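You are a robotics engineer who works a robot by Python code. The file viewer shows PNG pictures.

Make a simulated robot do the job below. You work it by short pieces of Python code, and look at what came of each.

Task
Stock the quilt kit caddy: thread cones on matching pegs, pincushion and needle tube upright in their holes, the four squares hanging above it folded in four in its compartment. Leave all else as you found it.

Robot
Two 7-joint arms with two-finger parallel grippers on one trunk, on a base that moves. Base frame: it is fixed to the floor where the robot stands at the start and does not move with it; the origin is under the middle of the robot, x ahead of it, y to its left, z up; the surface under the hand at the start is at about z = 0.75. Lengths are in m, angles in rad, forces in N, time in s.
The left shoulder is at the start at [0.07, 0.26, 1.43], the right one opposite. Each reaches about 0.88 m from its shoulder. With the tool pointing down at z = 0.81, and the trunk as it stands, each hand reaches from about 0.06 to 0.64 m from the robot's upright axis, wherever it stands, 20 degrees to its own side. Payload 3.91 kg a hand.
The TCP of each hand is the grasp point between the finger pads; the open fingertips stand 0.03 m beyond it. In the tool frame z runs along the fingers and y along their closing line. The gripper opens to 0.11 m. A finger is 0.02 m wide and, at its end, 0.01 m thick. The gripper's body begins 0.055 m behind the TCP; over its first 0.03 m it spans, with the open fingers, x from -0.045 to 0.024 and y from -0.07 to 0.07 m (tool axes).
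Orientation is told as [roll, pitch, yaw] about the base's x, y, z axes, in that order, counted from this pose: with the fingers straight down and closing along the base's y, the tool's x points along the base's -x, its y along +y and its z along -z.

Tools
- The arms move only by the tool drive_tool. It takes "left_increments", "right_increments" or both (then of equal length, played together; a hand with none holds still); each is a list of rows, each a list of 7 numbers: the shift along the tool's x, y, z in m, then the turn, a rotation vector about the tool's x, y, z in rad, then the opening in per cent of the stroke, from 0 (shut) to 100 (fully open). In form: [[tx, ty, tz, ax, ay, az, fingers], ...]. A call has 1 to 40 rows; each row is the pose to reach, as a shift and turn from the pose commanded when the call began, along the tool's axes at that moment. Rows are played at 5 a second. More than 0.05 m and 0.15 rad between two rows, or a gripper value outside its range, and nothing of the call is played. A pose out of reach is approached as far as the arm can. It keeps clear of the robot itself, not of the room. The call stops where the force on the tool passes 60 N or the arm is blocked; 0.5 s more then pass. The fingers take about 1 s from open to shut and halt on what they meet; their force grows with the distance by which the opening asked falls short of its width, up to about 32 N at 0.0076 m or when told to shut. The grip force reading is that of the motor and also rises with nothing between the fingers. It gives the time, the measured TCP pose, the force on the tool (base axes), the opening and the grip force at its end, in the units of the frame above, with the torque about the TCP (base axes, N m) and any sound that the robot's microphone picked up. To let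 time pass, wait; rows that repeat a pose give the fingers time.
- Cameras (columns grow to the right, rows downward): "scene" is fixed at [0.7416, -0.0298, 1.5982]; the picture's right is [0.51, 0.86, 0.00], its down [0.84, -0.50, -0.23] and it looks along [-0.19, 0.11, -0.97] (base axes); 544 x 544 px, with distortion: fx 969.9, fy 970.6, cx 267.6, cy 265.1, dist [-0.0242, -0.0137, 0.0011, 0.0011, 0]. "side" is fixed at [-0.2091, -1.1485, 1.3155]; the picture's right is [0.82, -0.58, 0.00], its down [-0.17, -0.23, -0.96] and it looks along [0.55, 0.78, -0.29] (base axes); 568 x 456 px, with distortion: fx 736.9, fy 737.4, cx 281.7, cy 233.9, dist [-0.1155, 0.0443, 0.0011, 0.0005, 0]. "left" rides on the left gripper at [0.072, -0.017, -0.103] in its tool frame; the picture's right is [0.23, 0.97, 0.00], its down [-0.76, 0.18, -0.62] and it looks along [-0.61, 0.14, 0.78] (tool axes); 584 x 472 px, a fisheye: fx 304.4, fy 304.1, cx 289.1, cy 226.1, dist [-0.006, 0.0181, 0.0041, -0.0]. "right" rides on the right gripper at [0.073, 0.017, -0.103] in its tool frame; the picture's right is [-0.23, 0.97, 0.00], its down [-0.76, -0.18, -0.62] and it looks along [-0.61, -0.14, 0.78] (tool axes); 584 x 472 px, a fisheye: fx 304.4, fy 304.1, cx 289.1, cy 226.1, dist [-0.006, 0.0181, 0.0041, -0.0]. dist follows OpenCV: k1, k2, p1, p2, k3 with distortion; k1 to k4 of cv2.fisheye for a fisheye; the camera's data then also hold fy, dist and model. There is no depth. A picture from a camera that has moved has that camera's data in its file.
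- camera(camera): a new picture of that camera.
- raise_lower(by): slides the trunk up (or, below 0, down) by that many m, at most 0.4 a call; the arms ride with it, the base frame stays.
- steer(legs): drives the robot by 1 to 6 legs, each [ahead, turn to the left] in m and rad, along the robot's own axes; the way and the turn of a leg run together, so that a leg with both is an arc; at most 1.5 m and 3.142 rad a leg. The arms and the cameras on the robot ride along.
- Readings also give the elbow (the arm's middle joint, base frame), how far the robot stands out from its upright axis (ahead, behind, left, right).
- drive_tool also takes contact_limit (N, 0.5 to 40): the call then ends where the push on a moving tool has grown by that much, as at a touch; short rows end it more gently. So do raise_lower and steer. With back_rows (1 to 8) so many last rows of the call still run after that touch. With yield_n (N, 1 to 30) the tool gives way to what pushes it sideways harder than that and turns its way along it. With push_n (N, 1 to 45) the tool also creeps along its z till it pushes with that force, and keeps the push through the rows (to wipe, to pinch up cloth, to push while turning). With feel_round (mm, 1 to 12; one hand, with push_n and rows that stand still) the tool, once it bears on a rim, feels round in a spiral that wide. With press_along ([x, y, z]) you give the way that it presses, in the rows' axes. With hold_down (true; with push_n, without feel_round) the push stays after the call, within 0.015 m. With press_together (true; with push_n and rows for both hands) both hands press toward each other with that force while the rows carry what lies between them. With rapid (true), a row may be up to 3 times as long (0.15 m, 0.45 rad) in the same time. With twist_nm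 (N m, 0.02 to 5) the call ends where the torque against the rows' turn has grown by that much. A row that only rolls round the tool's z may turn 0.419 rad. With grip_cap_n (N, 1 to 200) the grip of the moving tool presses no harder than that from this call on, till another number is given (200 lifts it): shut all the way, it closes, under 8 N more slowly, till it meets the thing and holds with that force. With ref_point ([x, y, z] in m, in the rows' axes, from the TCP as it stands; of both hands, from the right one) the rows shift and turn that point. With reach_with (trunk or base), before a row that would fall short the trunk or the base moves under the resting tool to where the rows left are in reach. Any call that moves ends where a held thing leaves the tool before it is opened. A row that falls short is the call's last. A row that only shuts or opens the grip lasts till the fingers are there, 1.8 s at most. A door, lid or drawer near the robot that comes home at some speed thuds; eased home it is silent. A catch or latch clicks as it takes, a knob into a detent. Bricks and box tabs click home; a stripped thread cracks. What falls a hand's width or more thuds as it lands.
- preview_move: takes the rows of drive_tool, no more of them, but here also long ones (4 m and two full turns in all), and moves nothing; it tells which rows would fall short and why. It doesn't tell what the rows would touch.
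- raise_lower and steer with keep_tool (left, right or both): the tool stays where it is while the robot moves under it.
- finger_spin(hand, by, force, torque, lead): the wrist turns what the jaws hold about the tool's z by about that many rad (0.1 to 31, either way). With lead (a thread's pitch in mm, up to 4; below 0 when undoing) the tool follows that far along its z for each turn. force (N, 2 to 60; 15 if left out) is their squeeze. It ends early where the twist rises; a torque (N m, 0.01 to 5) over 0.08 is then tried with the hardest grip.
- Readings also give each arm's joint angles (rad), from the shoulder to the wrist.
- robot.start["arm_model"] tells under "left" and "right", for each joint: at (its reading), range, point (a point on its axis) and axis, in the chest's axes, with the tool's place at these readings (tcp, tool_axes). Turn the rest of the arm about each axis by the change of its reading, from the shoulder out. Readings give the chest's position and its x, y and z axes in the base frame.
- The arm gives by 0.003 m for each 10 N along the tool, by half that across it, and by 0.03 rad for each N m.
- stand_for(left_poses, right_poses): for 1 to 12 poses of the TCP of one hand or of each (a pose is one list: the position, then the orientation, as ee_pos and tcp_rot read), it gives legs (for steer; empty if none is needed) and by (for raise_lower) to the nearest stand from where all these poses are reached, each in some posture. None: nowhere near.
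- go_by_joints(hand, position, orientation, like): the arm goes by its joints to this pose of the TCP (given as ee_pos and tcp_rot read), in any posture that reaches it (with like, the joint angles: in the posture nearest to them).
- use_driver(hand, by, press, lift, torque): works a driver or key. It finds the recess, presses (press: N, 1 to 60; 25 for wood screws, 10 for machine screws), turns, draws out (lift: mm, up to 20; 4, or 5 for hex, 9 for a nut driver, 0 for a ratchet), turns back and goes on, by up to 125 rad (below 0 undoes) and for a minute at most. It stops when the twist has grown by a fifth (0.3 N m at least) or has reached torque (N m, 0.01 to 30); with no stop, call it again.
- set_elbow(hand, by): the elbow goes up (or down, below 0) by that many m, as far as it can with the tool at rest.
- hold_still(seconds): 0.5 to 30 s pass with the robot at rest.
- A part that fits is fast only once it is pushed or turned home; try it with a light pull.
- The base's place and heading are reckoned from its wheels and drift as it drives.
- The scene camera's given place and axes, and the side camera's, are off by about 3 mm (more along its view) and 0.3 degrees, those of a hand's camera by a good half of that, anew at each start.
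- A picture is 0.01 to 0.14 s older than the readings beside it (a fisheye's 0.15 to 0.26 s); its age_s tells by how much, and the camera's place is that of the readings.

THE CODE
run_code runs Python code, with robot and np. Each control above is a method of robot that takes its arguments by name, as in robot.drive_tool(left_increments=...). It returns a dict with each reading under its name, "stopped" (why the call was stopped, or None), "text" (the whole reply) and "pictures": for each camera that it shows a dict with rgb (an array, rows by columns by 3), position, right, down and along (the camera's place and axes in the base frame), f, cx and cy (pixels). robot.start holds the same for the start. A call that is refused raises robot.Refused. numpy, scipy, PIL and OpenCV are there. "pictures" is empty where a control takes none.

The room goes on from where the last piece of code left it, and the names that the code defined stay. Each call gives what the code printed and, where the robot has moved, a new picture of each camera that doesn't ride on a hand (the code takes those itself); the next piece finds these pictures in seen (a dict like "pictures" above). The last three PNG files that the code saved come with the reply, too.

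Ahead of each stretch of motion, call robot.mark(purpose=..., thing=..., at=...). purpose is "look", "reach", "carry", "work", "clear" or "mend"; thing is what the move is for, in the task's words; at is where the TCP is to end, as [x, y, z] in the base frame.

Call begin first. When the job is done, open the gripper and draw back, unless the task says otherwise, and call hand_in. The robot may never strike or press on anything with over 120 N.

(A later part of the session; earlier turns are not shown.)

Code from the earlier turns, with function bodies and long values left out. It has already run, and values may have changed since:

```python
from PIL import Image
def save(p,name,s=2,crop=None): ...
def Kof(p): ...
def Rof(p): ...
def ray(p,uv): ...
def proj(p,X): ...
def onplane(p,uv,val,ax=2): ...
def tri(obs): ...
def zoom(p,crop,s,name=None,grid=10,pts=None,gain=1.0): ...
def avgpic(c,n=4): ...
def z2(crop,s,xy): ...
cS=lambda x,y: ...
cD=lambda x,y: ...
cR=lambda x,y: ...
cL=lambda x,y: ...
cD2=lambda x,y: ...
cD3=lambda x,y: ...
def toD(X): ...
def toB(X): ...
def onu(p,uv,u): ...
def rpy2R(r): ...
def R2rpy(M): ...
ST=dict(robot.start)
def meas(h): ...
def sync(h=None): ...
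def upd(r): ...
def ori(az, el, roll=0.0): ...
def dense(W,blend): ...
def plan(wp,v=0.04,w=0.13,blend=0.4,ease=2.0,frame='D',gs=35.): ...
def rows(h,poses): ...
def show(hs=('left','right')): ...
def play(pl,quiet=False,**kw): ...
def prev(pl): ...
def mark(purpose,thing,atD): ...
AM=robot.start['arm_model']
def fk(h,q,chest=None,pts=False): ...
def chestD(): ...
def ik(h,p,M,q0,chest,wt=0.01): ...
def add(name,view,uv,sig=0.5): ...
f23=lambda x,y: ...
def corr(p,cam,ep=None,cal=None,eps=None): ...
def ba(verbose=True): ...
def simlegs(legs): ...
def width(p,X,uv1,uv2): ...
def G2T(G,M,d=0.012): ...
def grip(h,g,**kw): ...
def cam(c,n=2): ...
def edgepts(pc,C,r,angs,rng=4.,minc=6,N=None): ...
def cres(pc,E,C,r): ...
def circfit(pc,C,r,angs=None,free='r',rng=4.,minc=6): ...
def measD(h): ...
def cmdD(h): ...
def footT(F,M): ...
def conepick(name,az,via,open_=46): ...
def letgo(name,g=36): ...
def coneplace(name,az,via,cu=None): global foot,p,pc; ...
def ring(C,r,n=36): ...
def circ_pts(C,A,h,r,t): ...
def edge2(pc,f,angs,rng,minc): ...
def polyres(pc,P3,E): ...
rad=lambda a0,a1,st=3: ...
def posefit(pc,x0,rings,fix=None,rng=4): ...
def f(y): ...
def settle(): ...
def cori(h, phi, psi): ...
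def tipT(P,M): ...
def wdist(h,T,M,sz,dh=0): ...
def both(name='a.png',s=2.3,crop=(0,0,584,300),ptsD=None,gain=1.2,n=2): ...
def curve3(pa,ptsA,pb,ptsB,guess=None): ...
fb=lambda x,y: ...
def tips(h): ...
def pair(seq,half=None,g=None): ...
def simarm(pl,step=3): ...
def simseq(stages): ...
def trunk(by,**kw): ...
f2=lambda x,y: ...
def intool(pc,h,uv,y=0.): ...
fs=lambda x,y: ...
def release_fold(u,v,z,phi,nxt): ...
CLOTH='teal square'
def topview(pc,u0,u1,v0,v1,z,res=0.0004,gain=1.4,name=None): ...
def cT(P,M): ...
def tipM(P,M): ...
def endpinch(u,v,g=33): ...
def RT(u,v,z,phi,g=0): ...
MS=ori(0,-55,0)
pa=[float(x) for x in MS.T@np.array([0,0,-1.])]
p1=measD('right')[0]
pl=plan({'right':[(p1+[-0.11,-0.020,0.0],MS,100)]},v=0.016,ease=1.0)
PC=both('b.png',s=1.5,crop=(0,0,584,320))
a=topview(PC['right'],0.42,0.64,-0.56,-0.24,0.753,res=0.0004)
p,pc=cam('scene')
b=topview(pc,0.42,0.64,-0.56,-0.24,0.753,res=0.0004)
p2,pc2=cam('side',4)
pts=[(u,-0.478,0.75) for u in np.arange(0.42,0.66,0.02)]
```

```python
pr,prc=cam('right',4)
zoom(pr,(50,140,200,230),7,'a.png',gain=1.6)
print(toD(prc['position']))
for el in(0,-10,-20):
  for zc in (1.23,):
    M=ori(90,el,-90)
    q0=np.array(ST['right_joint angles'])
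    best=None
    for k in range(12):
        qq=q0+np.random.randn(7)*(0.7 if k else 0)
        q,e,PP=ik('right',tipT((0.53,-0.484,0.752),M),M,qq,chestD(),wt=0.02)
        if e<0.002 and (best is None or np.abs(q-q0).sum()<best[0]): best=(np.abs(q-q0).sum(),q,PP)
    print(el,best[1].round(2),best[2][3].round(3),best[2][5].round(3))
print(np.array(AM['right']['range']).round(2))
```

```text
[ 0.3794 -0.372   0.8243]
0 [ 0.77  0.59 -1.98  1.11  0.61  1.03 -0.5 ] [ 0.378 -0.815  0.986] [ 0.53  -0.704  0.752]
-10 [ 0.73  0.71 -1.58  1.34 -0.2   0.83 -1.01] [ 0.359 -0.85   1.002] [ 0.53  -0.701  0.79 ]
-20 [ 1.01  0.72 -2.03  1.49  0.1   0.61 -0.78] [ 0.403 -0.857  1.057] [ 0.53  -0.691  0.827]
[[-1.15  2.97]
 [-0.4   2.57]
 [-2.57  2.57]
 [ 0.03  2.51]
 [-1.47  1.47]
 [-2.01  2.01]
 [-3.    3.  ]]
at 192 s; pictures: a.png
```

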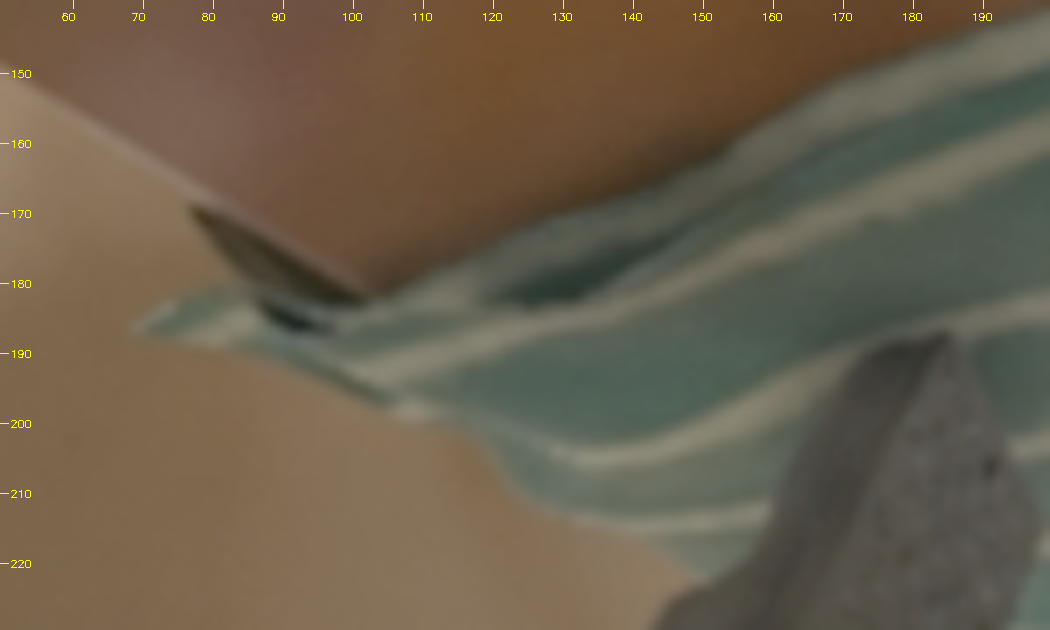

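```python
for u in(0.47,0.476,0.482): print(onu(prc,(77,168.5),u),onu(pc2,(408,402),u))
MG=ori(90,-4,-90)
pS=cmdD('right')[0]
pre=tipT((0.53,-0.545,0.752),MG)
wp={'right':[(pS+[0,0,0.04],MS,100),(np.array([0.50,-0.50,0.87]),ori(45,-40,-35),80),(np.array([0.525,-0.585,0.80]),ori(85,-12,-85),65),(pre,MG,62)]}
pl=plan(wp,v=0.04,w=0.14);prev(pl);simarm(pl,2)
```

```text
[ 0.47   -0.4869  0.7473] [ 0.47   -0.515   0.7433]
[ 0.476  -0.4945  0.7422] [ 0.476  -0.5107  0.7392]
[ 0.482  -0.5021  0.7371] [ 0.482  -0.5065  0.735 ]
24 rows: right hand would fall short: row 8, 9, 10, 11, 12, 13, 14, 15, 16, 17, 18, 19, 20, 21, 22, 23, 24 (row 8: the arm can't take that pose from this posture; short by 0.01 m and 0.122 rad; another posture of the arm reaches the last pose; with reach_with the robot looks for a place from which the rows are in reach)
right 1 tcp [ 0.498 -0.393  0.816] wr [ 0.387 -0.396  0.97 ] el [ 0.38 -0.7   0.93] [ 0.65  0.29 -1.56  2.07  0.15 -1.74  1.35] 0.0
right 3 tcp [ 0.499 -0.416  0.833] wr [ 0.378 -0.439  0.978] el [ 0.39 -0.75  0.96] [ 0.72  0.41 -1.62  2.18  0.05 -1.63  1.26] 0.0
right 5 tcp [ 0.499 -0.438  0.843] wr [ 0.375 -0.483  0.98 ] el [ 0.42 -0.79  1.01] [ 0.87  0.52 -1.75  2.26 -0.11 -1.46  1.31] 0.0
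right 7 tcp [ 0.499 -0.46   0.853] wr [ 0.379 -0.528  0.983] el [ 0.38 -0.83  1.  ] [ 0.8   0.65 -1.78  2.31  0.4  -1.24  0.55] 0.001
right 9 tcp [ 0.501 -0.482  0.858] wr [ 0.385 -0.572  0.979] el [ 0.37 -0.87  1.04] [ 0.88  0.79 -1.84  2.32  0.27 -0.99  0.47] 0.0
right 11 tcp [ 0.503 -0.503  0.857] wr [ 0.395 -0.615  0.966] el [ 0.35 -0.9   1.06] [ 0.91  0.9  -1.86  2.27  0.24 -0.7   0.27] 0.0
right 13 tcp [ 0.507 -0.522  0.85 ] wr [ 0.408 -0.655  0.943] el [ 0.33 -0.92  1.08] [ 0.91  0.98 -1.89  2.18  0.24 -0.38  0.06] 0.0
right 15 tcp [ 0.511 -0.539  0.838] wr [ 0.426 -0.691  0.913] el [ 0.32 -0.93  1.08] [ 0.91  1.   -1.91  2.03  0.25 -0.05 -0.14] 0.0
right 17 tcp [ 0.516 -0.554  0.825] wr [ 0.451 -0.723  0.884] el [ 0.33 -0.93  1.08] [ 0.92  0.99 -1.94  1.87  0.26  0.26 -0.31] 0.0
right 19 tcp [ 0.521 -0.57   0.81 ] wr [ 0.481 -0.75   0.855] el [ 0.34 -0.92  1.08] [ 0.94  0.94 -1.98  1.67  0.27  0.56 -0.48] 0.0
right 21 tcp [ 0.526 -0.581  0.786] wr [ 0.514 -0.768  0.817] el [ 0.36 -0.89  1.06] [ 0.92  0.84 -2.    1.41  0.32  0.87 -0.63] 0.0
right 23 tcp [ 0.53  -0.575  0.754] wr [ 0.53  -0.764  0.767] el [ 0.36 -0.85  1.01] [ 0.79  0.72 -1.9   1.15  0.39  1.1  -0.64] 0.0
at 192 s; pictures: scene, side
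```

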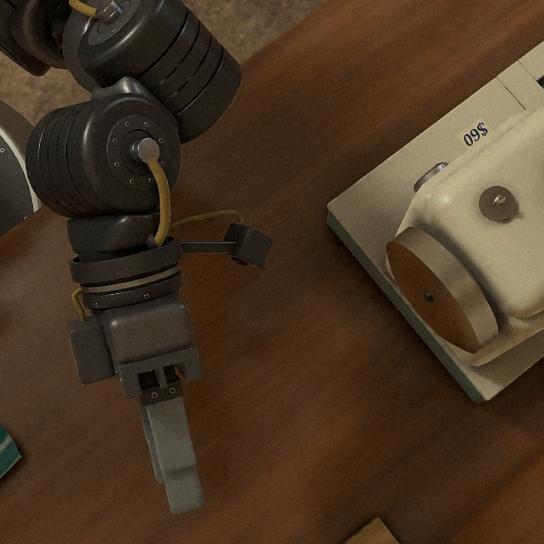

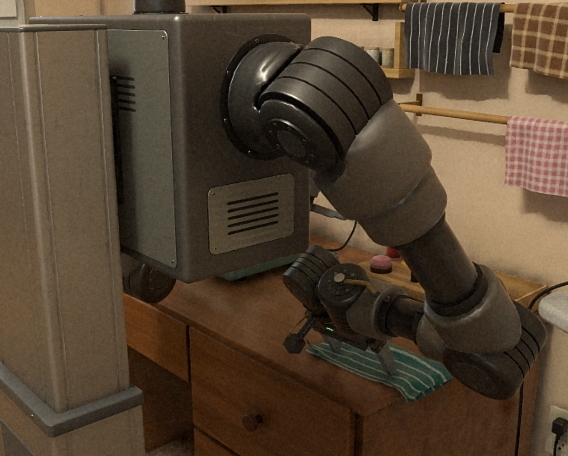

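```python
def azel(M):
    z=M[:,2];az=np.degrees(np.arctan2(z[1],z[0]));el=np.degrees(np.arcsin(z[2]));M0=ori(az,el,0)
    return np.array([az,el,np.degrees(np.arctan2(M[:,0]@np.array([-np.sin(np.radians(az)),np.cos(np.radians(az)),0]),M[:,0]@M0[:,0]))]).round(1)
q0=np.array(ST['right_joint angles']);q1,e,PP=ik('right',pre,MG,np.array([0.77,0.7,-1.8,1.15,0.3,1.0,-0.7]),chestD(),wt=0.02)
for t in np.linspace(0,1,9):
    p,M=fk('right',q0+(q1-q0)*t,chestD());print(round(t,2),p.round(3),azel(M))
for mid in [[((0.51,-0.47,0.85),(25,-45,-40)),((0.53,-0.57,0.82),(65,-22,-75))],
            [((0.52,-0.47,0.85),(15,-40,-50)),((0.54,-0.57,0.82),(60,-20,-85))],
            [((0.52,-0.47,0.85),(40,-50,-10)),((0.54,-0.57,0.82),(75,-25,-60))]]:
    wp={'right':[(pS+[0.003,0,0.035],MS,100)]+[(np.array(a),ori(*b),80) for a,b in mid]+[(pre,MG,62)]}
    pl=plan(wp,v=0.04,w=0.14);prev(pl)
```

```text
0.0 [ 0.498 -0.389  0.782] [  0.1 -54.9  -0. ]
0.12 [ 0.529 -0.379  0.755] [ 16.9 -50.5  -2.6]
0.25 [ 0.554 -0.377  0.734] [ 30.5 -44.3  -9. ]
0.38 [ 0.572 -0.385  0.722] [ 41.8 -37.2 -18.6]
0.5 [ 0.582 -0.403  0.716] [ 51.7 -29.9 -30.5]
0.62 [ 0.582 -0.431  0.717] [ 61.1 -22.7 -44.1]
0.75 [ 0.573 -0.469  0.724] [ 70.4 -15.9 -58.8]
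0.88 [ 0.556 -0.517  0.736] [ 80.   -9.7 -74.2]
1.0 [ 0.53  -0.575  0.754] [ 90.  -4. -90.]
24 rows: right hand would fall short: row 9, 10, 11, 12, 13, 14, 15, 16, 17, 18, 19, 20, 21, 22, 23, 24 (row 9: the arm can't take that pose from this posture; short by 0.004 m and 0.052 rad; another posture of the arm reaches the last pose; with reach_with the robot looks for a place from which the rows are in reach)
24 rows: right hand would fall short: row 13, 14, 15, 16, 17, 18, 19, 20, 21, 22, 23, 24 (row 13: joint 3, 5 at its end (1 is at the shoulder); short by 0.011 m and 0.122 rad; another posture of the arm reaches the last pose; with reach_with the robot looks for a place from which the rows are in reach)
24 rows: right hand would fall short: row 8, 9, 10, 11, 12, 13, 14, 15, 16, 17, 18, 19, 20, 21, 22, 23, 24 (row 8: the arm would meet the robot's body; short by 0.012 m and 0.122 rad; another posture of the arm reaches the last pose; with reach_with the robot looks for a place from which the rows are in reach)
at 192 s; pictures: scene, side
```

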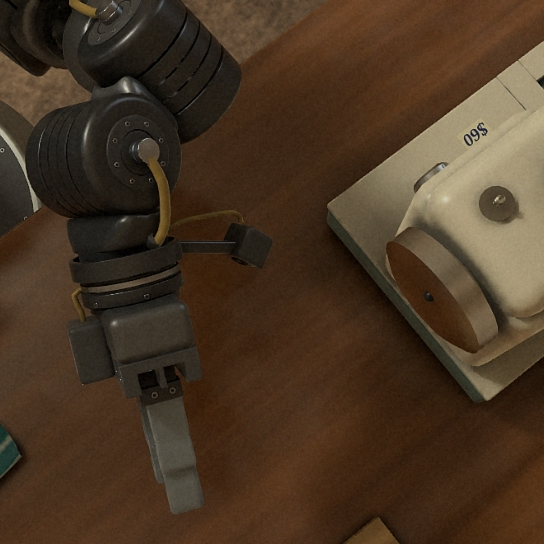

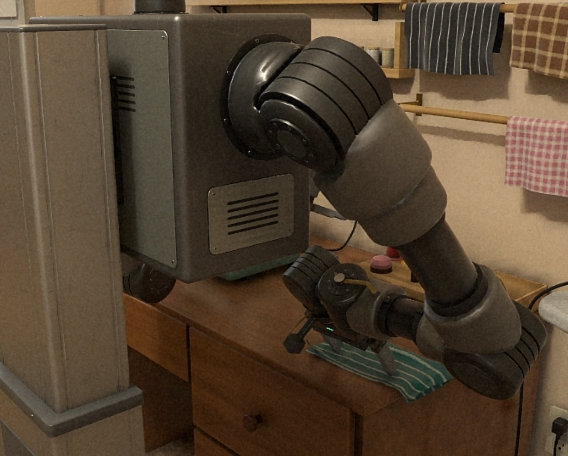

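```python
def lowest(pl,h):
    # lowest finger/body points in desk frame that lie over the desk
    out=[]
    for p,M,g in pl[h]:
        w=g*0.0011/2
        pts=np.array([(sx*0.01,sy*(w+0.01),0.03) for sx in(-1,1) for sy in(-1,1)]+[(x,sy*0.07,-0.055) for x in(-0.045,0.024) for sy in(-1,1)]+[(0.09,0.017*(1 if h=='right' else -1)+d,-0.10) for d in(-0.02,0.02)])
        Q=toD(p+pts@M.T);m=(Q[:,1]>-0.515)&(Q[:,0]>0.40)
        out.append(Q[m,2].min() if m.any() else 9)
    return np.round(out,3)
for mid in [[((0.55,-0.42,0.825),(25,-46,-8)),((0.575,-0.49,0.825),(52,-30,-33)),((0.555,-0.575,0.80),(78,-12,-72))],
            [((0.56,-0.42,0.825),(20,-44,-15)),((0.585,-0.49,0.825),(48,-26,-42)),((0.555,-0.575,0.80),(78,-10,-76))]]:
    wp={'right':[(pS+[0.008,0,0.025],MS,100)]+[(np.array(a),ori(*b),70) for a,b in mid]+[(pre,MG,62)]}
    pl=plan(wp,v=0.04,w=0.14);prev(pl);print(lowest(pl,'right'))
```

```text
23 rows: every row is in reach
[0.761 0.777 0.782 0.786 0.789 0.789 0.789 0.788 0.786 0.783 0.78  0.777 0.772 0.767 0.763 0.769 9.    9.    9.    9.    9.    9.    9.   ]
23 rows: every row is in reach
[0.761 0.776 0.78  0.783 0.785 0.786 0.785 0.784 0.783 0.781 0.778 0.775 0.772 0.768 0.764 0.759 0.764 9.    9.    9.    9.    9.    9.   ]
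at 192 s; pictures: scene, side
```

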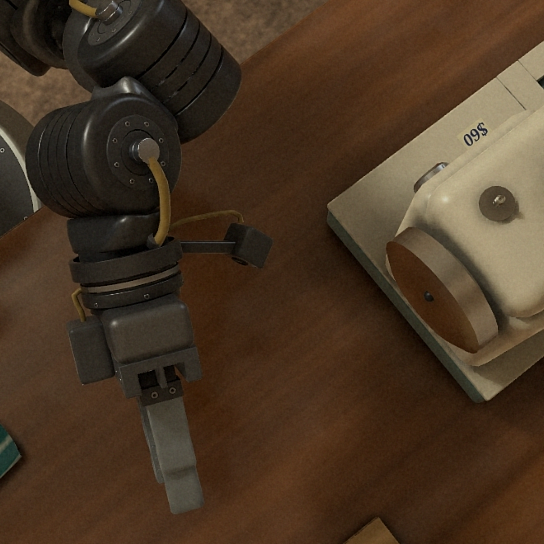

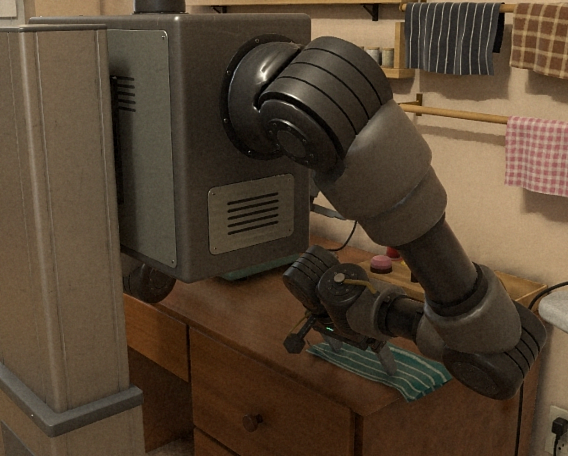

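```python
mid=[((0.55,-0.42,0.83),(25,-46,-8)),((0.572,-0.495,0.84),(52,-30,-33)),((0.552,-0.583,0.812),(80,-11,-75))]
wp={'right':[(pS+[0.006,0,0.028],MS,100)]+[(np.array(a),ori(*b),66) for a,b in mid]+[(pre,MG,62)]}
pl=plan(wp,v=0.04,w=0.14);r=prev(pl);print(lowest(pl,'right'));assert 'every row' in r['text']
mark('reach',CLOTH,tipT((0.53,-0.486,0.752),MG))
play(pl);settle()
pr,prc=cam('right',3);zoom(pr,(0,0,584,330),2,'a.png',grid=20,gain=1.5)
```

```text
23 rows: every row is in reach
[0.761 0.78  0.786 0.79  0.794 0.796 0.797 0.797 0.797 0.796 0.794 0.792 0.788 0.783 0.779 0.785 9.    9.    9.    9.    9.    9.    9.   ]
>> right joints allow a turn about the tool's z of: [4.887, -3.142] | stops so far: 1
right tcpD [ 0.5293 -0.5752  0.7539] az/el [89.8 -4. ] err [-0.7 -0.3 -0.2] F [-0.34 -0.26  0.2 ] w 0.0688 gf 0.1 elb [ 0.344 -0.858  0.998] q [ 0.68  0.74 -1.51  1.17 -0.26  1.1  -1.08]
t 197.3 chest [ 0.1047 -0.356   1.2307] stopped None
at 198 s; pictures: scene, side, a.png
```

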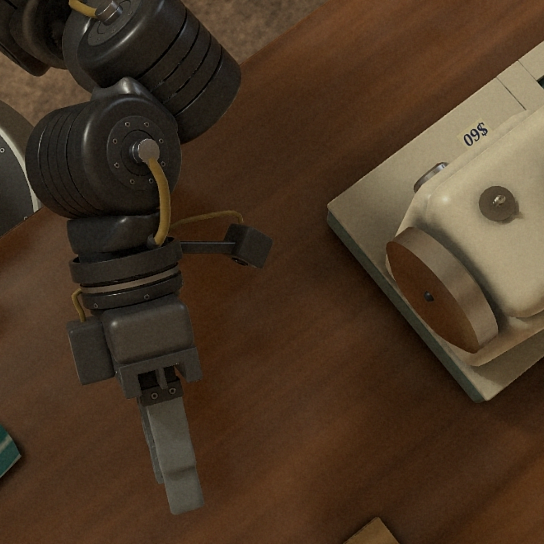

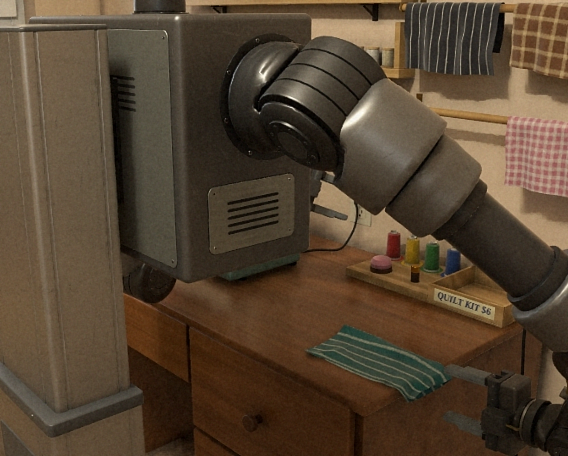

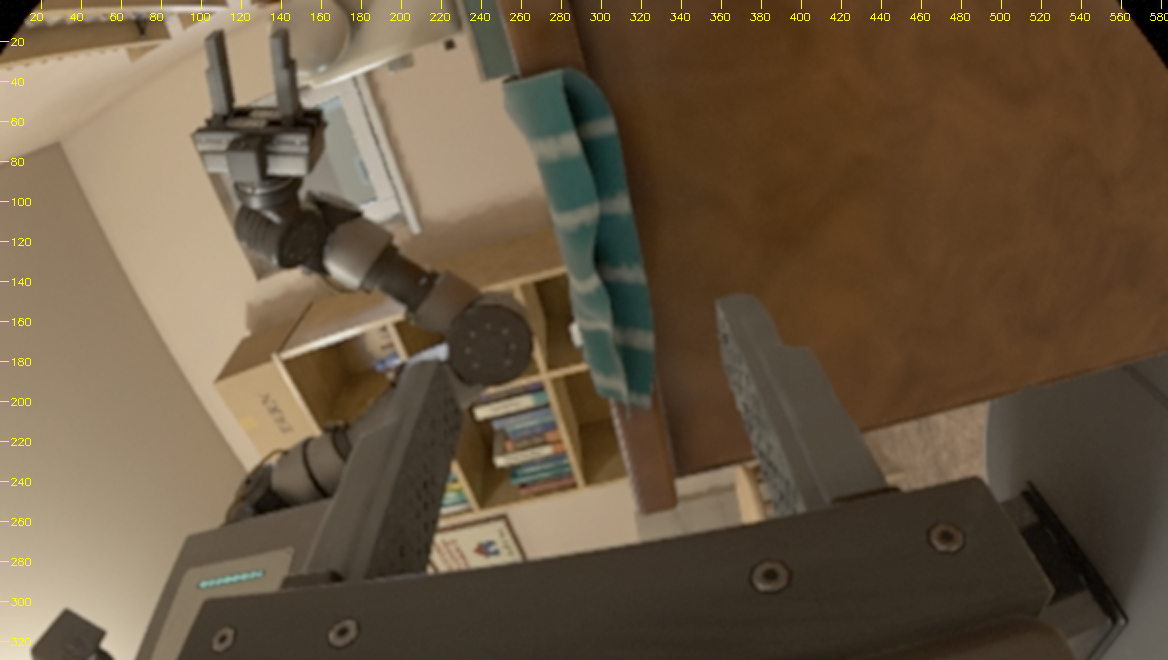

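```python
def onv(p,uv,v):
    d=toD(ray(p,uv));o=toD(p['position']);return o+d*(v-o[1])/d[1]
for px in[(285,34),(305,55),(313,95),(322,135),(327,165),(326,201),(284,50),(298,100),(300,140),(313,198)]: print(px,onv(prc,px,-0.503).round(4))
for px in[(262,36),(321,255),(339,253),(292,30)]: print('desk',px,onv(prc,px,-0.479).round(4))
p2,pc2=cam('side',3)
print(toD(tri([(prc,(326,201)),(pc2,(408,402))])[0]) if False else '')
```

```text
(285, 34) [ 0.5948 -0.503   0.7343]
(305, 55) [ 0.5803 -0.503   0.7264]
(313, 95) [ 0.5558 -0.503   0.7271]
(322, 135) [ 0.5294 -0.503   0.7269]
(327, 165) [ 0.508  -0.503   0.7276]
(326, 201) [ 0.4804 -0.503   0.7331]
(284, 50) [ 0.5859 -0.503   0.7371]
(298, 100) [ 0.5549 -0.503   0.7363]
(300, 140) [ 0.5295 -0.503   0.7409]
(313, 198) [ 0.4853 -0.503   0.7415]
desk (262, 36) [ 0.5964 -0.479   0.7472]
desk (321, 255) [ 0.4072 -0.479   0.7458]
desk (339, 253) [ 0.4045 -0.479   0.7293]
desk (292, 30) [ 0.5955 -0.479   0.7283]

at 198 s; pictures: none, as the robot has not moved
```

```python
G=tipT((0.536,-0.487,0.7505),MG)
play(plan({'right':[(G,MG,62)]},v=0.02,ease=1.5),quiet=True)
pr,prc=cam('right',1);a=zoom(pr,(150,20,450,260),3,grid=20,gain=1.5)
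play(plan({'right':[(G,MG,0)]},ease=0,gs=16.))
settle();show(['right'])
pr,prc=cam('right',2);b=zoom(pr,(150,20,450,260),3,grid=20,gain=1.5)
Image.fromarray(np.vstack([a,b])).save('a.png')
p2,pc2=cam('side',3);zoom(p2,(295,310,495,440),5,'b.png',gain=1.5)
```

```text
>> right joints allow a turn about the tool's z of: [4.887, -2.967] | stops so far: 1
>> right joints allow a turn about the tool's z of: [4.887, -2.967] | stops so far: 1
right tcpD [ 0.5351 -0.5172  0.7527] az/el [89.8 -3.9] err [-0.9 -0.4  0.1] F [-0.18  0.13  2.9 ] w 0.0019 gf 32.3 elb [ 0.353 -0.834  0.982] q [ 0.67  0.66 -1.49  1.21 -0.25  0.98 -1.06]
t 201.0 chest [ 0.1044 -0.3559  1.2308] stopped None
right tcpD [ 0.5351 -0.5172  0.7527] az/el [89.8 -3.8] err [-0.9 -0.4  0.1] F [-0.18  0.13  2.8 ] w 0.0019 gf 32.4 elb [ 0.354 -0.833  0.982] q [ 0.67  0.66 -1.49  1.21 -0.25  0.98 -1.06]
t 201.5 chest [ 0.1044 -0.3559  1.2307] stopped None
at 202 s; pictures: scene, side, a.png, b.png
```

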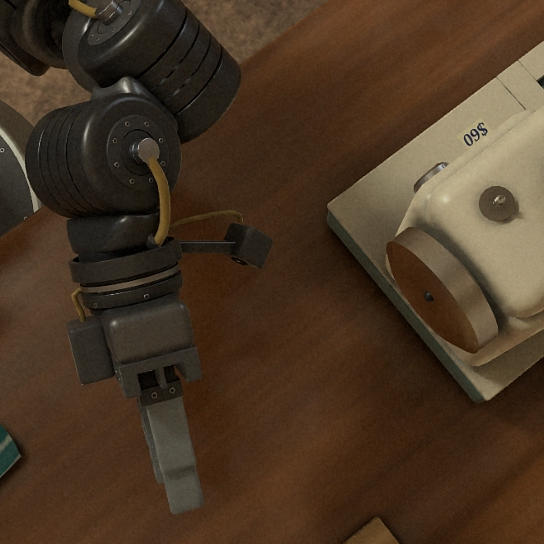

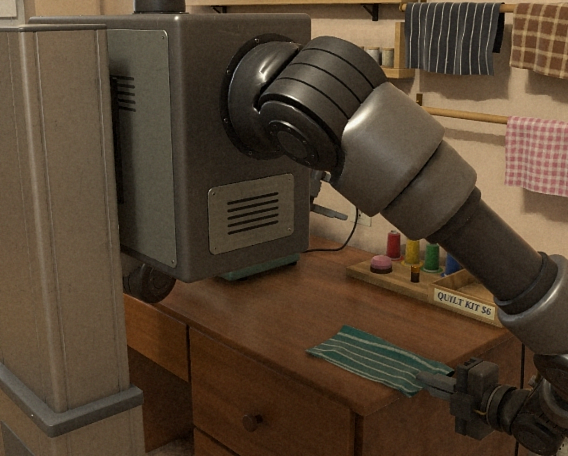

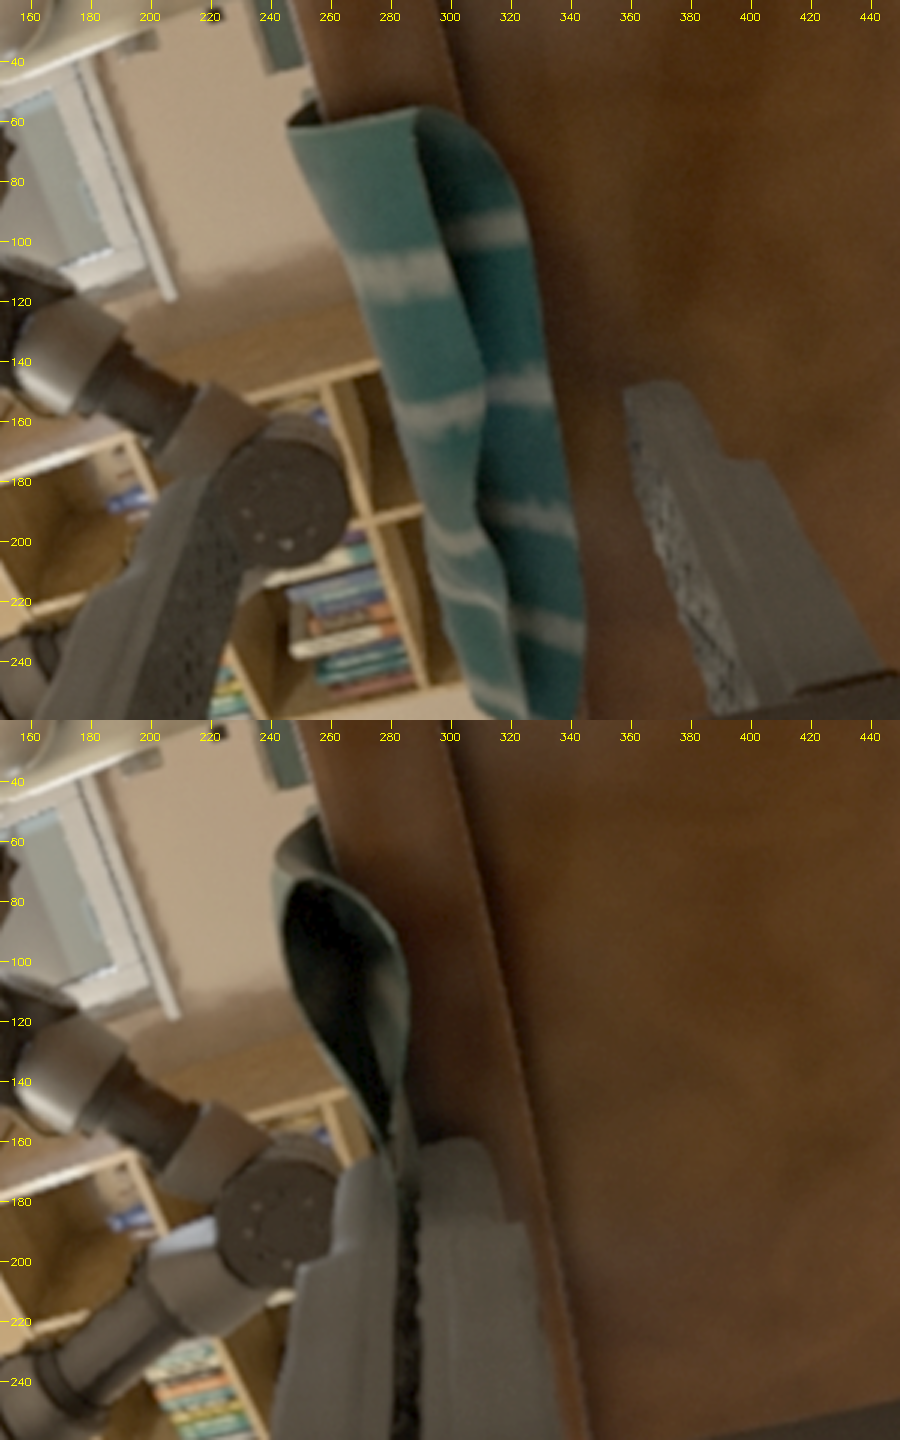

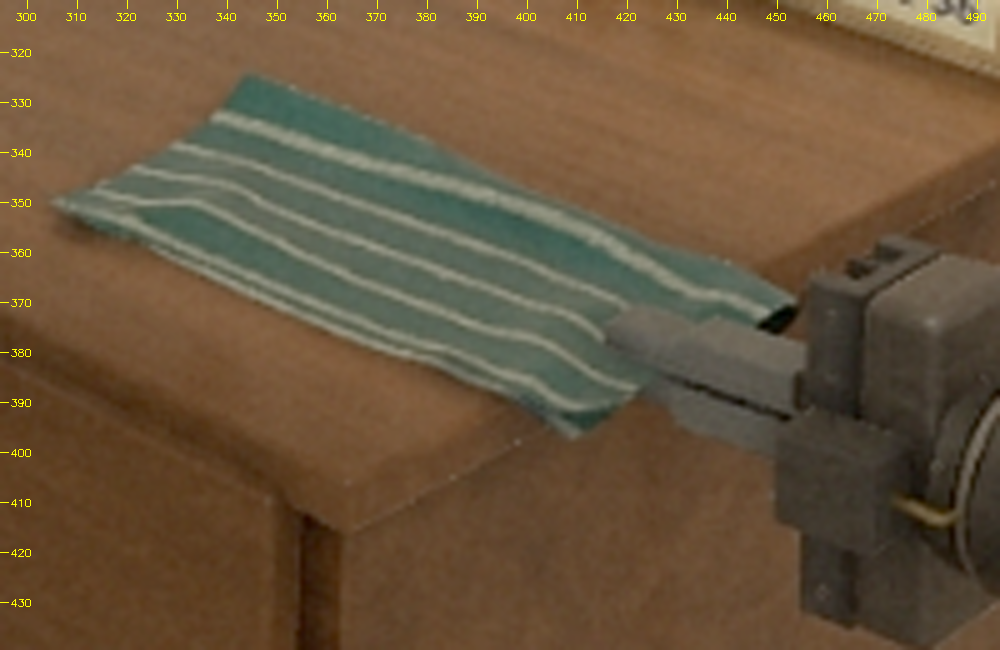

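```python
def OT(u,v,z,az,el,g=0,roll=-90): M=ori(az,el,roll);return (tipT((u,v,z),M),M,g)
VC=-0.391
ML=ori(-55,-45,90);PL=np.array([0.80,-0.245,0.985])
wpR=[OT(0.535,-0.475,0.80,90,-8),OT(0.545,-0.42,0.915,86,-16),OT(0.63,-0.39,1.005,52,-22),OT(0.75,VC,1.025,10,-25),OT(0.828,VC,1.025,0,-27)]
pL0,ML0=cmdD('left')
wpL=[(pL0,ML0,45),(pL0,ML0,45),(pL0*0.7+PL*0.3,ori(-36,-30,88),45),(pL0*0.3+PL*0.7,ori(-47,-39,90),45),(PL,ML,45)]
print(azel(ML0))
pl=plan({'right':wpR,'left':wpL},v=0.04,w=0.13);prev(pl);simarm(pl,3)
```

```text
[-27.2 -22.5  78.9]
19 rows: every row is in reach
right 2 tcp [ 0.537 -0.494  0.825] wr [ 0.534 -0.682  0.856] el [ 0.35 -0.87  1.02] [ 0.74  0.78 -1.44  1.57 -0.3   0.67 -0.94] 0.0
right 5 tcp [ 0.552 -0.447  0.928] wr [ 0.526 -0.628  0.981] el [ 0.37 -0.88  1.05] [ 0.86  0.82 -1.34  1.95 -0.35  0.2  -0.66] 0.0
right 8 tcp [ 0.595 -0.422  0.991] wr [ 0.508 -0.577  1.057] el [ 0.4  -0.86  1.06] [ 0.94  0.75 -1.28  2.14 -0.34 -0.37 -0.37] 0.0
right 11 tcp [ 0.646 -0.407  1.022] wr [ 0.511 -0.519  1.096] el [ 0.44 -0.82  1.07] [ 1.03  0.59 -1.27  2.15 -0.42 -0.86 -0.11] 0.0
right 14 tcp [ 0.703 -0.399  1.033] wr [ 0.539 -0.453  1.112] el [ 0.48 -0.74  1.06] [ 1.04  0.37 -1.15  1.99 -0.65 -1.25  0.13] 0.0
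right 17 tcp [ 0.792 -0.392  1.039] wr [ 0.622 -0.395  1.124] el [ 0.51 -0.67  1.08] [ 1.13  0.17 -1.15  1.59 -0.59 -1.36  0.14] 0.0
right 18 tcp [ 0.801 -0.391  1.039] wr [ 0.632 -0.391  1.125] el [ 0.51 -0.66  1.09] [ 1.15  0.16 -1.16  1.54 -0.58 -1.35  0.14] 0.0
left 2 tcp [ 0.68 -0.17  0.97] wr [ 0.524 -0.09   1.043] el [ 0.31 -0.04  0.88] [ 0.26  0.16  0.19  2.12 -1.17 -0.86 -0.49] 0.0
left 5 tcp [ 0.685 -0.173  0.971] wr [ 0.532 -0.09   1.046] el [ 0.32 -0.03  0.88] [ 0.29  0.18  0.17  2.1  -1.2  -0.86 -0.47] 0.0
left 8 tcp [ 0.707 -0.187  0.973] wr [ 0.567 -0.093  1.062] el [ 0.37 -0.02  0.91] [ 0.43  0.24  0.08  1.98 -1.33 -0.82 -0.44] 0.0
left 11 tcp [ 0.73  -0.202  0.976] wr [ 0.607 -0.1    1.079] el [ 0.41 -0.01  0.94] [ 0.57  0.26  0.    1.83 -1.43 -0.79 -0.45] 0.0
left 14 tcp [ 0.755 -0.217  0.979] wr [ 0.648 -0.11   1.095] el [ 0.45 -0.01  0.97] [ 0.71  0.28 -0.1   1.65 -1.47 -0.73 -0.48] 0.0
left 17 tcp [ 0.796 -0.242  0.984] wr [ 0.716 -0.132  1.117] el [ 0.5  -0.02  1.04] [ 0.94  0.27 -0.28  1.29 -1.47 -0.64 -0.63] 0.0
left 18 tcp [ 0.8   -0.245  0.985] wr [ 0.723 -0.135  1.119] el [ 0.51 -0.02  1.05] [ 0.96  0.26 -0.29  1.24 -1.47 -0.63 -0.65] 0.0
at 202 s; pictures: scene, side
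```

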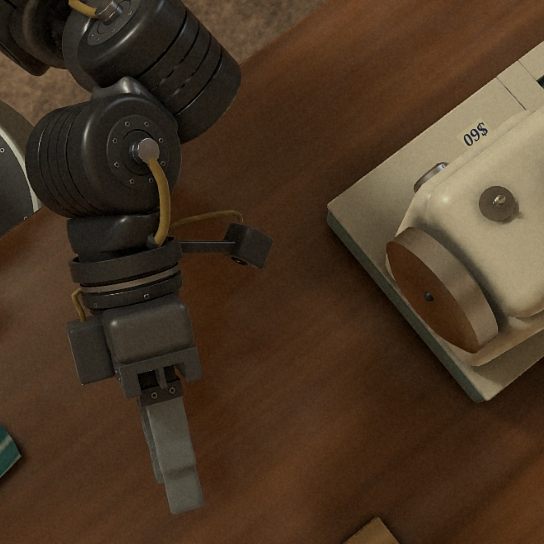

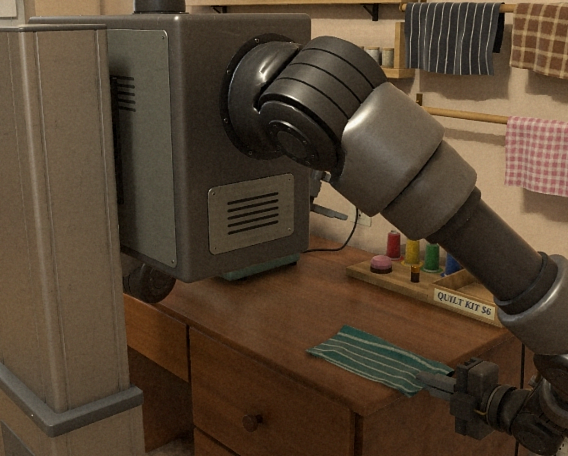

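```python
def viewfrom(h,p,M,pts):
    sg=-1 if h=='left' else 1
    c=p+M@np.array([0.072,0.017*sg,-0.103]);R=np.array([[-0.23*sg,0.97,0],[-0.76,-0.18*sg,-0.62],[-0.61,-0.14*sg,0.78]])
    X=(np.array(pts)-c)@M@R.T;r=np.hypot(X[:,0],X[:,1]);th=np.arctan2(r,X[:,2])
    return c,np.c_[289+304*th*X[:,0]/r,226+304*th*X[:,1]/r].round(0)
pts=[(0.84,-0.335,0.757),(0.84,-0.45,0.757),(0.95,-0.335,0.757),(0.95,-0.45,0.757)]
for az,el,P in[(-55,-45,PL),(-45,-40,PL),(-45,-35,np.array([0.82,-0.25,0.985])),(-40,-30,np.array([0.83,-0.25,1.0]))]:
    print(az,el,*viewfrom('left',P-[0,0,0.05],ori(az,el,90),pts))
```

```text
-55 -45 [ 0.8103 -0.1342  0.9958] [[228. 103.]
 [281. 147.]
 [293.  23.]
 [329.  82.]]
-45 -40 [ 0.7874 -0.1306  0.9882] [[205. 118.]
 [250. 168.]
 [273.  45.]
 [300. 107.]]
-45 -35 [ 0.8044 -0.1325  0.9802] [[173. 131.]
 [222. 177.]
 [241.  51.]
 [272. 111.]]
-40 -30 [ 0.8014 -0.132   0.9868] [[138. 144.]
 [187. 190.]
 [205.  64.]
 [235. 124.]]
at 202 s; pictures: none, as the robot has not moved
```

```python
ML=ori(-47,-41,90)
wpL=[(pL0,ML0,45),(pL0,ML0,45),(pL0*0.7+PL*0.3,ori(-33,-28,83),50),(pL0*0.3+PL*0.7,ori(-41,-35,87),55),(PL,ML,58)]
pl=plan({'right':wpR,'left':wpL},v=0.032,w=0.10);r=prev(pl);assert 'every row' in r['text']
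mark('carry',CLOTH,wpR[-1][0])
play(pl);settle()
PC=both('a.png',s=1.6,crop=(0,0,584,330),gain=1.4)
```

```text
23 rows: every row is in reach
>> left joints allow a turn about the tool's z of: [2.793, -3.665] | right joints allow a turn about the tool's z of: [4.189, -4.712] | stops so far: 1
right tcpD [ 0.8023 -0.392   1.0363] az/el [ -0.3 -27.2] err [ 1.1 -0.9 -2.3] F [-0.24  0.44 -0.3 ] w 0.0019 gf 31.7 elb [ 0.517 -0.664  1.099] q [ 1.18  0.16 -1.19  1.53 -0.7  -1.33  0.29]
left tcpD [ 0.8004 -0.2433  0.9818] az/el [-46.6 -41.1] err [ 0.1  1.7 -3.2] F [-0.53  0.58  0.3 ] w 0.0627 gf 0.0 elb [0.49  0.006 1.031] q [ 0.91  0.35 -0.43  1.42 -1.26 -0.61 -0.49]
t 206.6 chest [ 0.1045 -0.3558  1.2303] stopped None
at 207 s; pictures: scene, side, a.png
```

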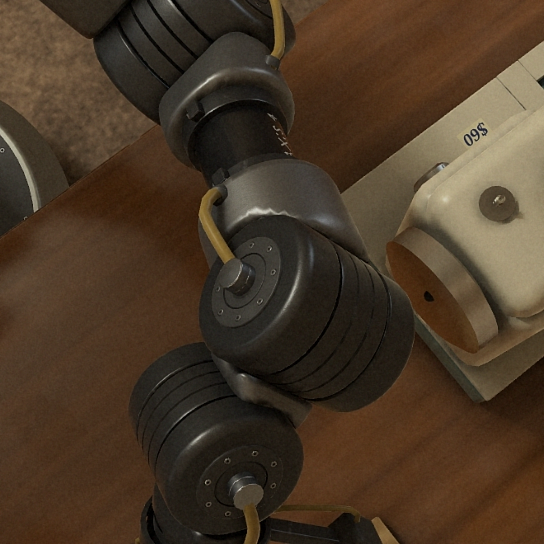

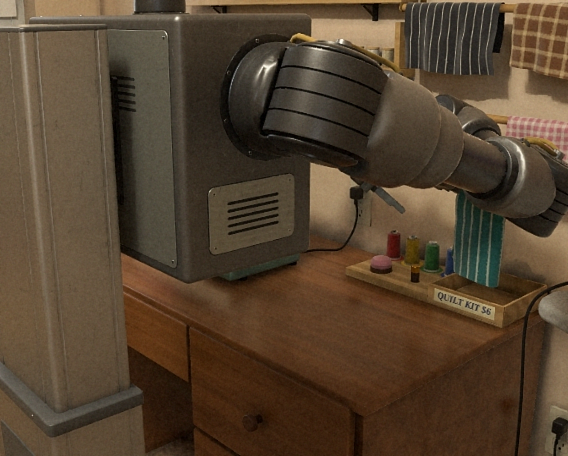

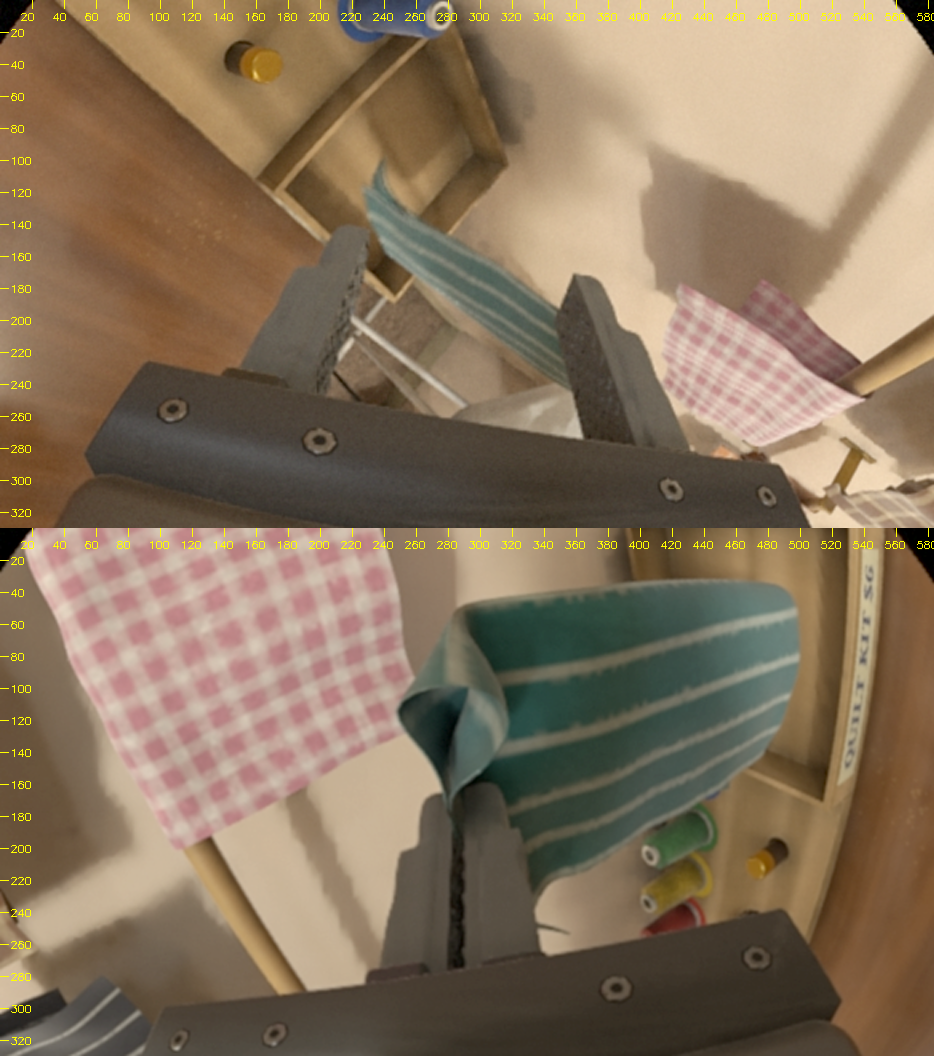

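```python
p2,pc2=cam('side',3);ps,psc=cam('scene')
for px in[(413,325),(395,285),(360,250)]: print(px,toD(onplane(psc,px,1.10)).round(3),toD(onplane(psc,px,1.06)).round(3))
print('wheel',toD(onplane(psc,(428,297),1.0)).round(3))
pr,prc=cam('right',3);pL,pLc=cam('left',3)
a=zoom(p2,(435,240,535,320),6,gain=1.4);b=zoom(pr,(430,20,555,120+60),4,gain=1.6);c=zoom(pL,(200,80,300,180),6,gain=1.4)
H=max(x.shape[0] for x in(a,b,c));Image.fromarray(np.hstack([np.pad(x,((0,H-x.shape[0]),(0,0),(0,0))) for x in(a,b,c)])).save('a.png')
```

```text
(413, 325) [ 0.723 -0.024  1.1  ] [ 0.722 -0.015  1.06 ]
(395, 285) [ 0.701 -0.017  1.1  ] [ 0.698 -0.008  1.06 ]
(360, 250) [ 0.675 -0.019  1.1  ] [ 0.67 -0.01  1.06]
wheel [0.712 0.017 1.   ]
at 209 s; pictures: a.png
```

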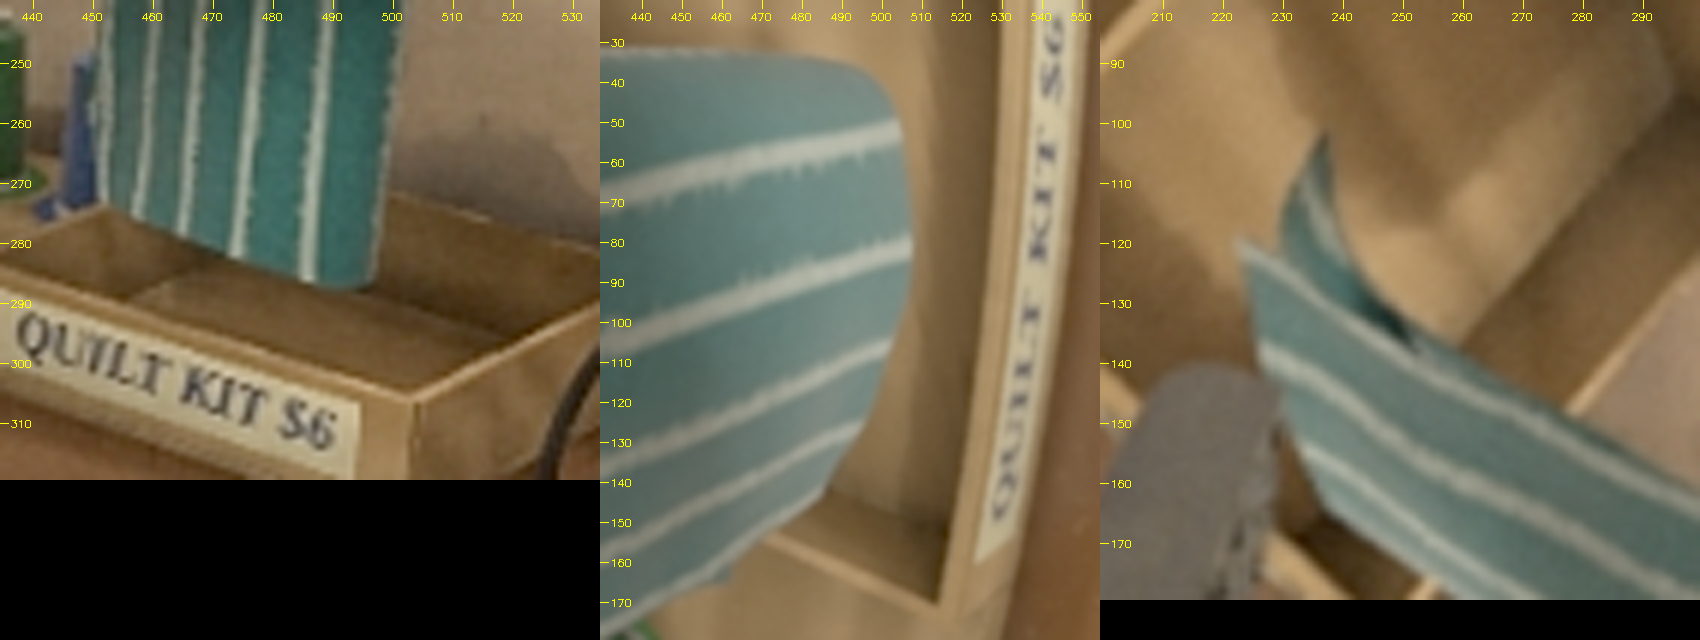

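```python
for obs in[[(pc2,(452.5,273.5)),(prc,(486,143)),(pLc,(222,119))],[(prc,(486,143)),(pLc,(222,119))],[(pc2,(496.5,286.5)),(prc,(497,38))],[(pc2,(474,282)),(prc,(508,80))],[(prc,(514,171)),(pLc,(160,113))],[(pc2,(502.5,306)),(pLc,(247,189))]]:
    X,e=tri(obs);print(toD(X).round(4),e)
print(tips('right'))
C=np.array([(0.812,-0.304,0.793),(0.808,-0.478,0.793),(0.9755,-0.309,0.793),(0.973,-0.482,0.793)])
print(proj(prc,toB(C)).round(1),proj(pLc,toB(C)).round(1),proj(pc2,toB(C)).round(1))
```

```text
[ 0.8425 -0.3383  0.8143] [array([-0.8, -0.5]), array([-1.7, -2.8]), array([-1.8,  0.5])]
[ 0.8417 -0.337   0.8159] [array([-2. , -0.8]), array([-1.9,  1. ])]
[ 0.8353 -0.4398  0.8145] [array([-2.4,  0.2]), array([-3. , -4.6])]
[ 0.8201 -0.4034  0.8184] [array([-0.3, -0. ]), array([-0.3, -0.7])]
[ 0.8146 -0.3009  0.7817] [array([3.4, 2.1]), array([ 3.8, -2.3])]
[ 0.8084 -0.4772  0.7949] [array([ 0.8, -0.7]), array([-1.4, -0.1])]
[ 0.828 -0.391  1.025]
[[515.3 175.2]
 [533.5 -10.6]
 [404.9 126.3]
 [390.4  -7.8]] [[169.5 118. ]
 [244.8 188.7]
 [277.8  10.1]
 [315.8 103.8]] [[428.1 282.3]
 [503.5 306.5]
 [474.2 264.4]
 [547.1 284.9]]
at 209 s; pictures: none, as the robot has not moved
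```

```python
VC=-0.392
mark('work',CLOTH,RT(0.955,VC,0.862,-33)[0])
play(plan({'right':[RT(0.841,VC,1.023,-27)]},v=0.02,ease=0),quiet=True)
trunk(-0.052,keep_tool='left');show()
pl=plan({'right':[RT(0.845,VC,0.964,-27),RT(0.955,VC,0.862,-33)]},v=0.025,blend=0.3);r=prev(pl);simarm(pl,3)
PC=both('a.png',s=1.6,crop=(0,0,584,330),gain=1.4)
```

```text
>> right joints allow a turn about the tool's z of: [4.014, -4.712] | stops so far: 1
left tcpD [ 0.8007 -0.2431  0.9817] az/el [-46.6 -41.1] err [0. 0. 0.] F [-0.44  0.46  0.2 ] w 0.0627 gf 0.0 elb [0.51  0.005 1.011] q [ 1.01  0.35 -0.42  1.44 -1.39 -0.6  -0.36]
right tcpD [ 0.8152 -0.3929  0.9827] az/el [ -0.3 -27.2] err [0. 0. 0.] F [ 0.04  0.3  -0.4 ] w 0.0019 gf 31.9 elb [ 0.52  -0.663  1.057] q [ 1.22  0.16 -1.23  1.48 -0.65 -1.28  0.28]
t 211.0 chest [ 0.1045 -0.3559  1.1793] stopped None
9 rows: every row is in reach
right 2 tcp [ 0.847 -0.392  0.952] wr [ 0.68  -0.392  1.043] el [ 0.52 -0.65  1.07] [ 1.25  0.13 -1.36  1.3  -0.51 -1.13  0.24] 0.0
right 5 tcp [ 0.897 -0.392  0.908] wr [ 0.734 -0.392  1.006] el [ 0.53 -0.61  1.07] [ 1.26  0.02 -1.44  0.94 -0.39 -0.88  0.16] 0.0
right 8 tcp [ 0.93  -0.392  0.878] wr [ 0.77  -0.392  0.982] el [ 0.52 -0.55  1.07] [ 1.26 -0.14 -1.45  0.53 -0.31 -0.64  0.05] 0.0
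at 211 s; pictures: scene, side, a.png
```

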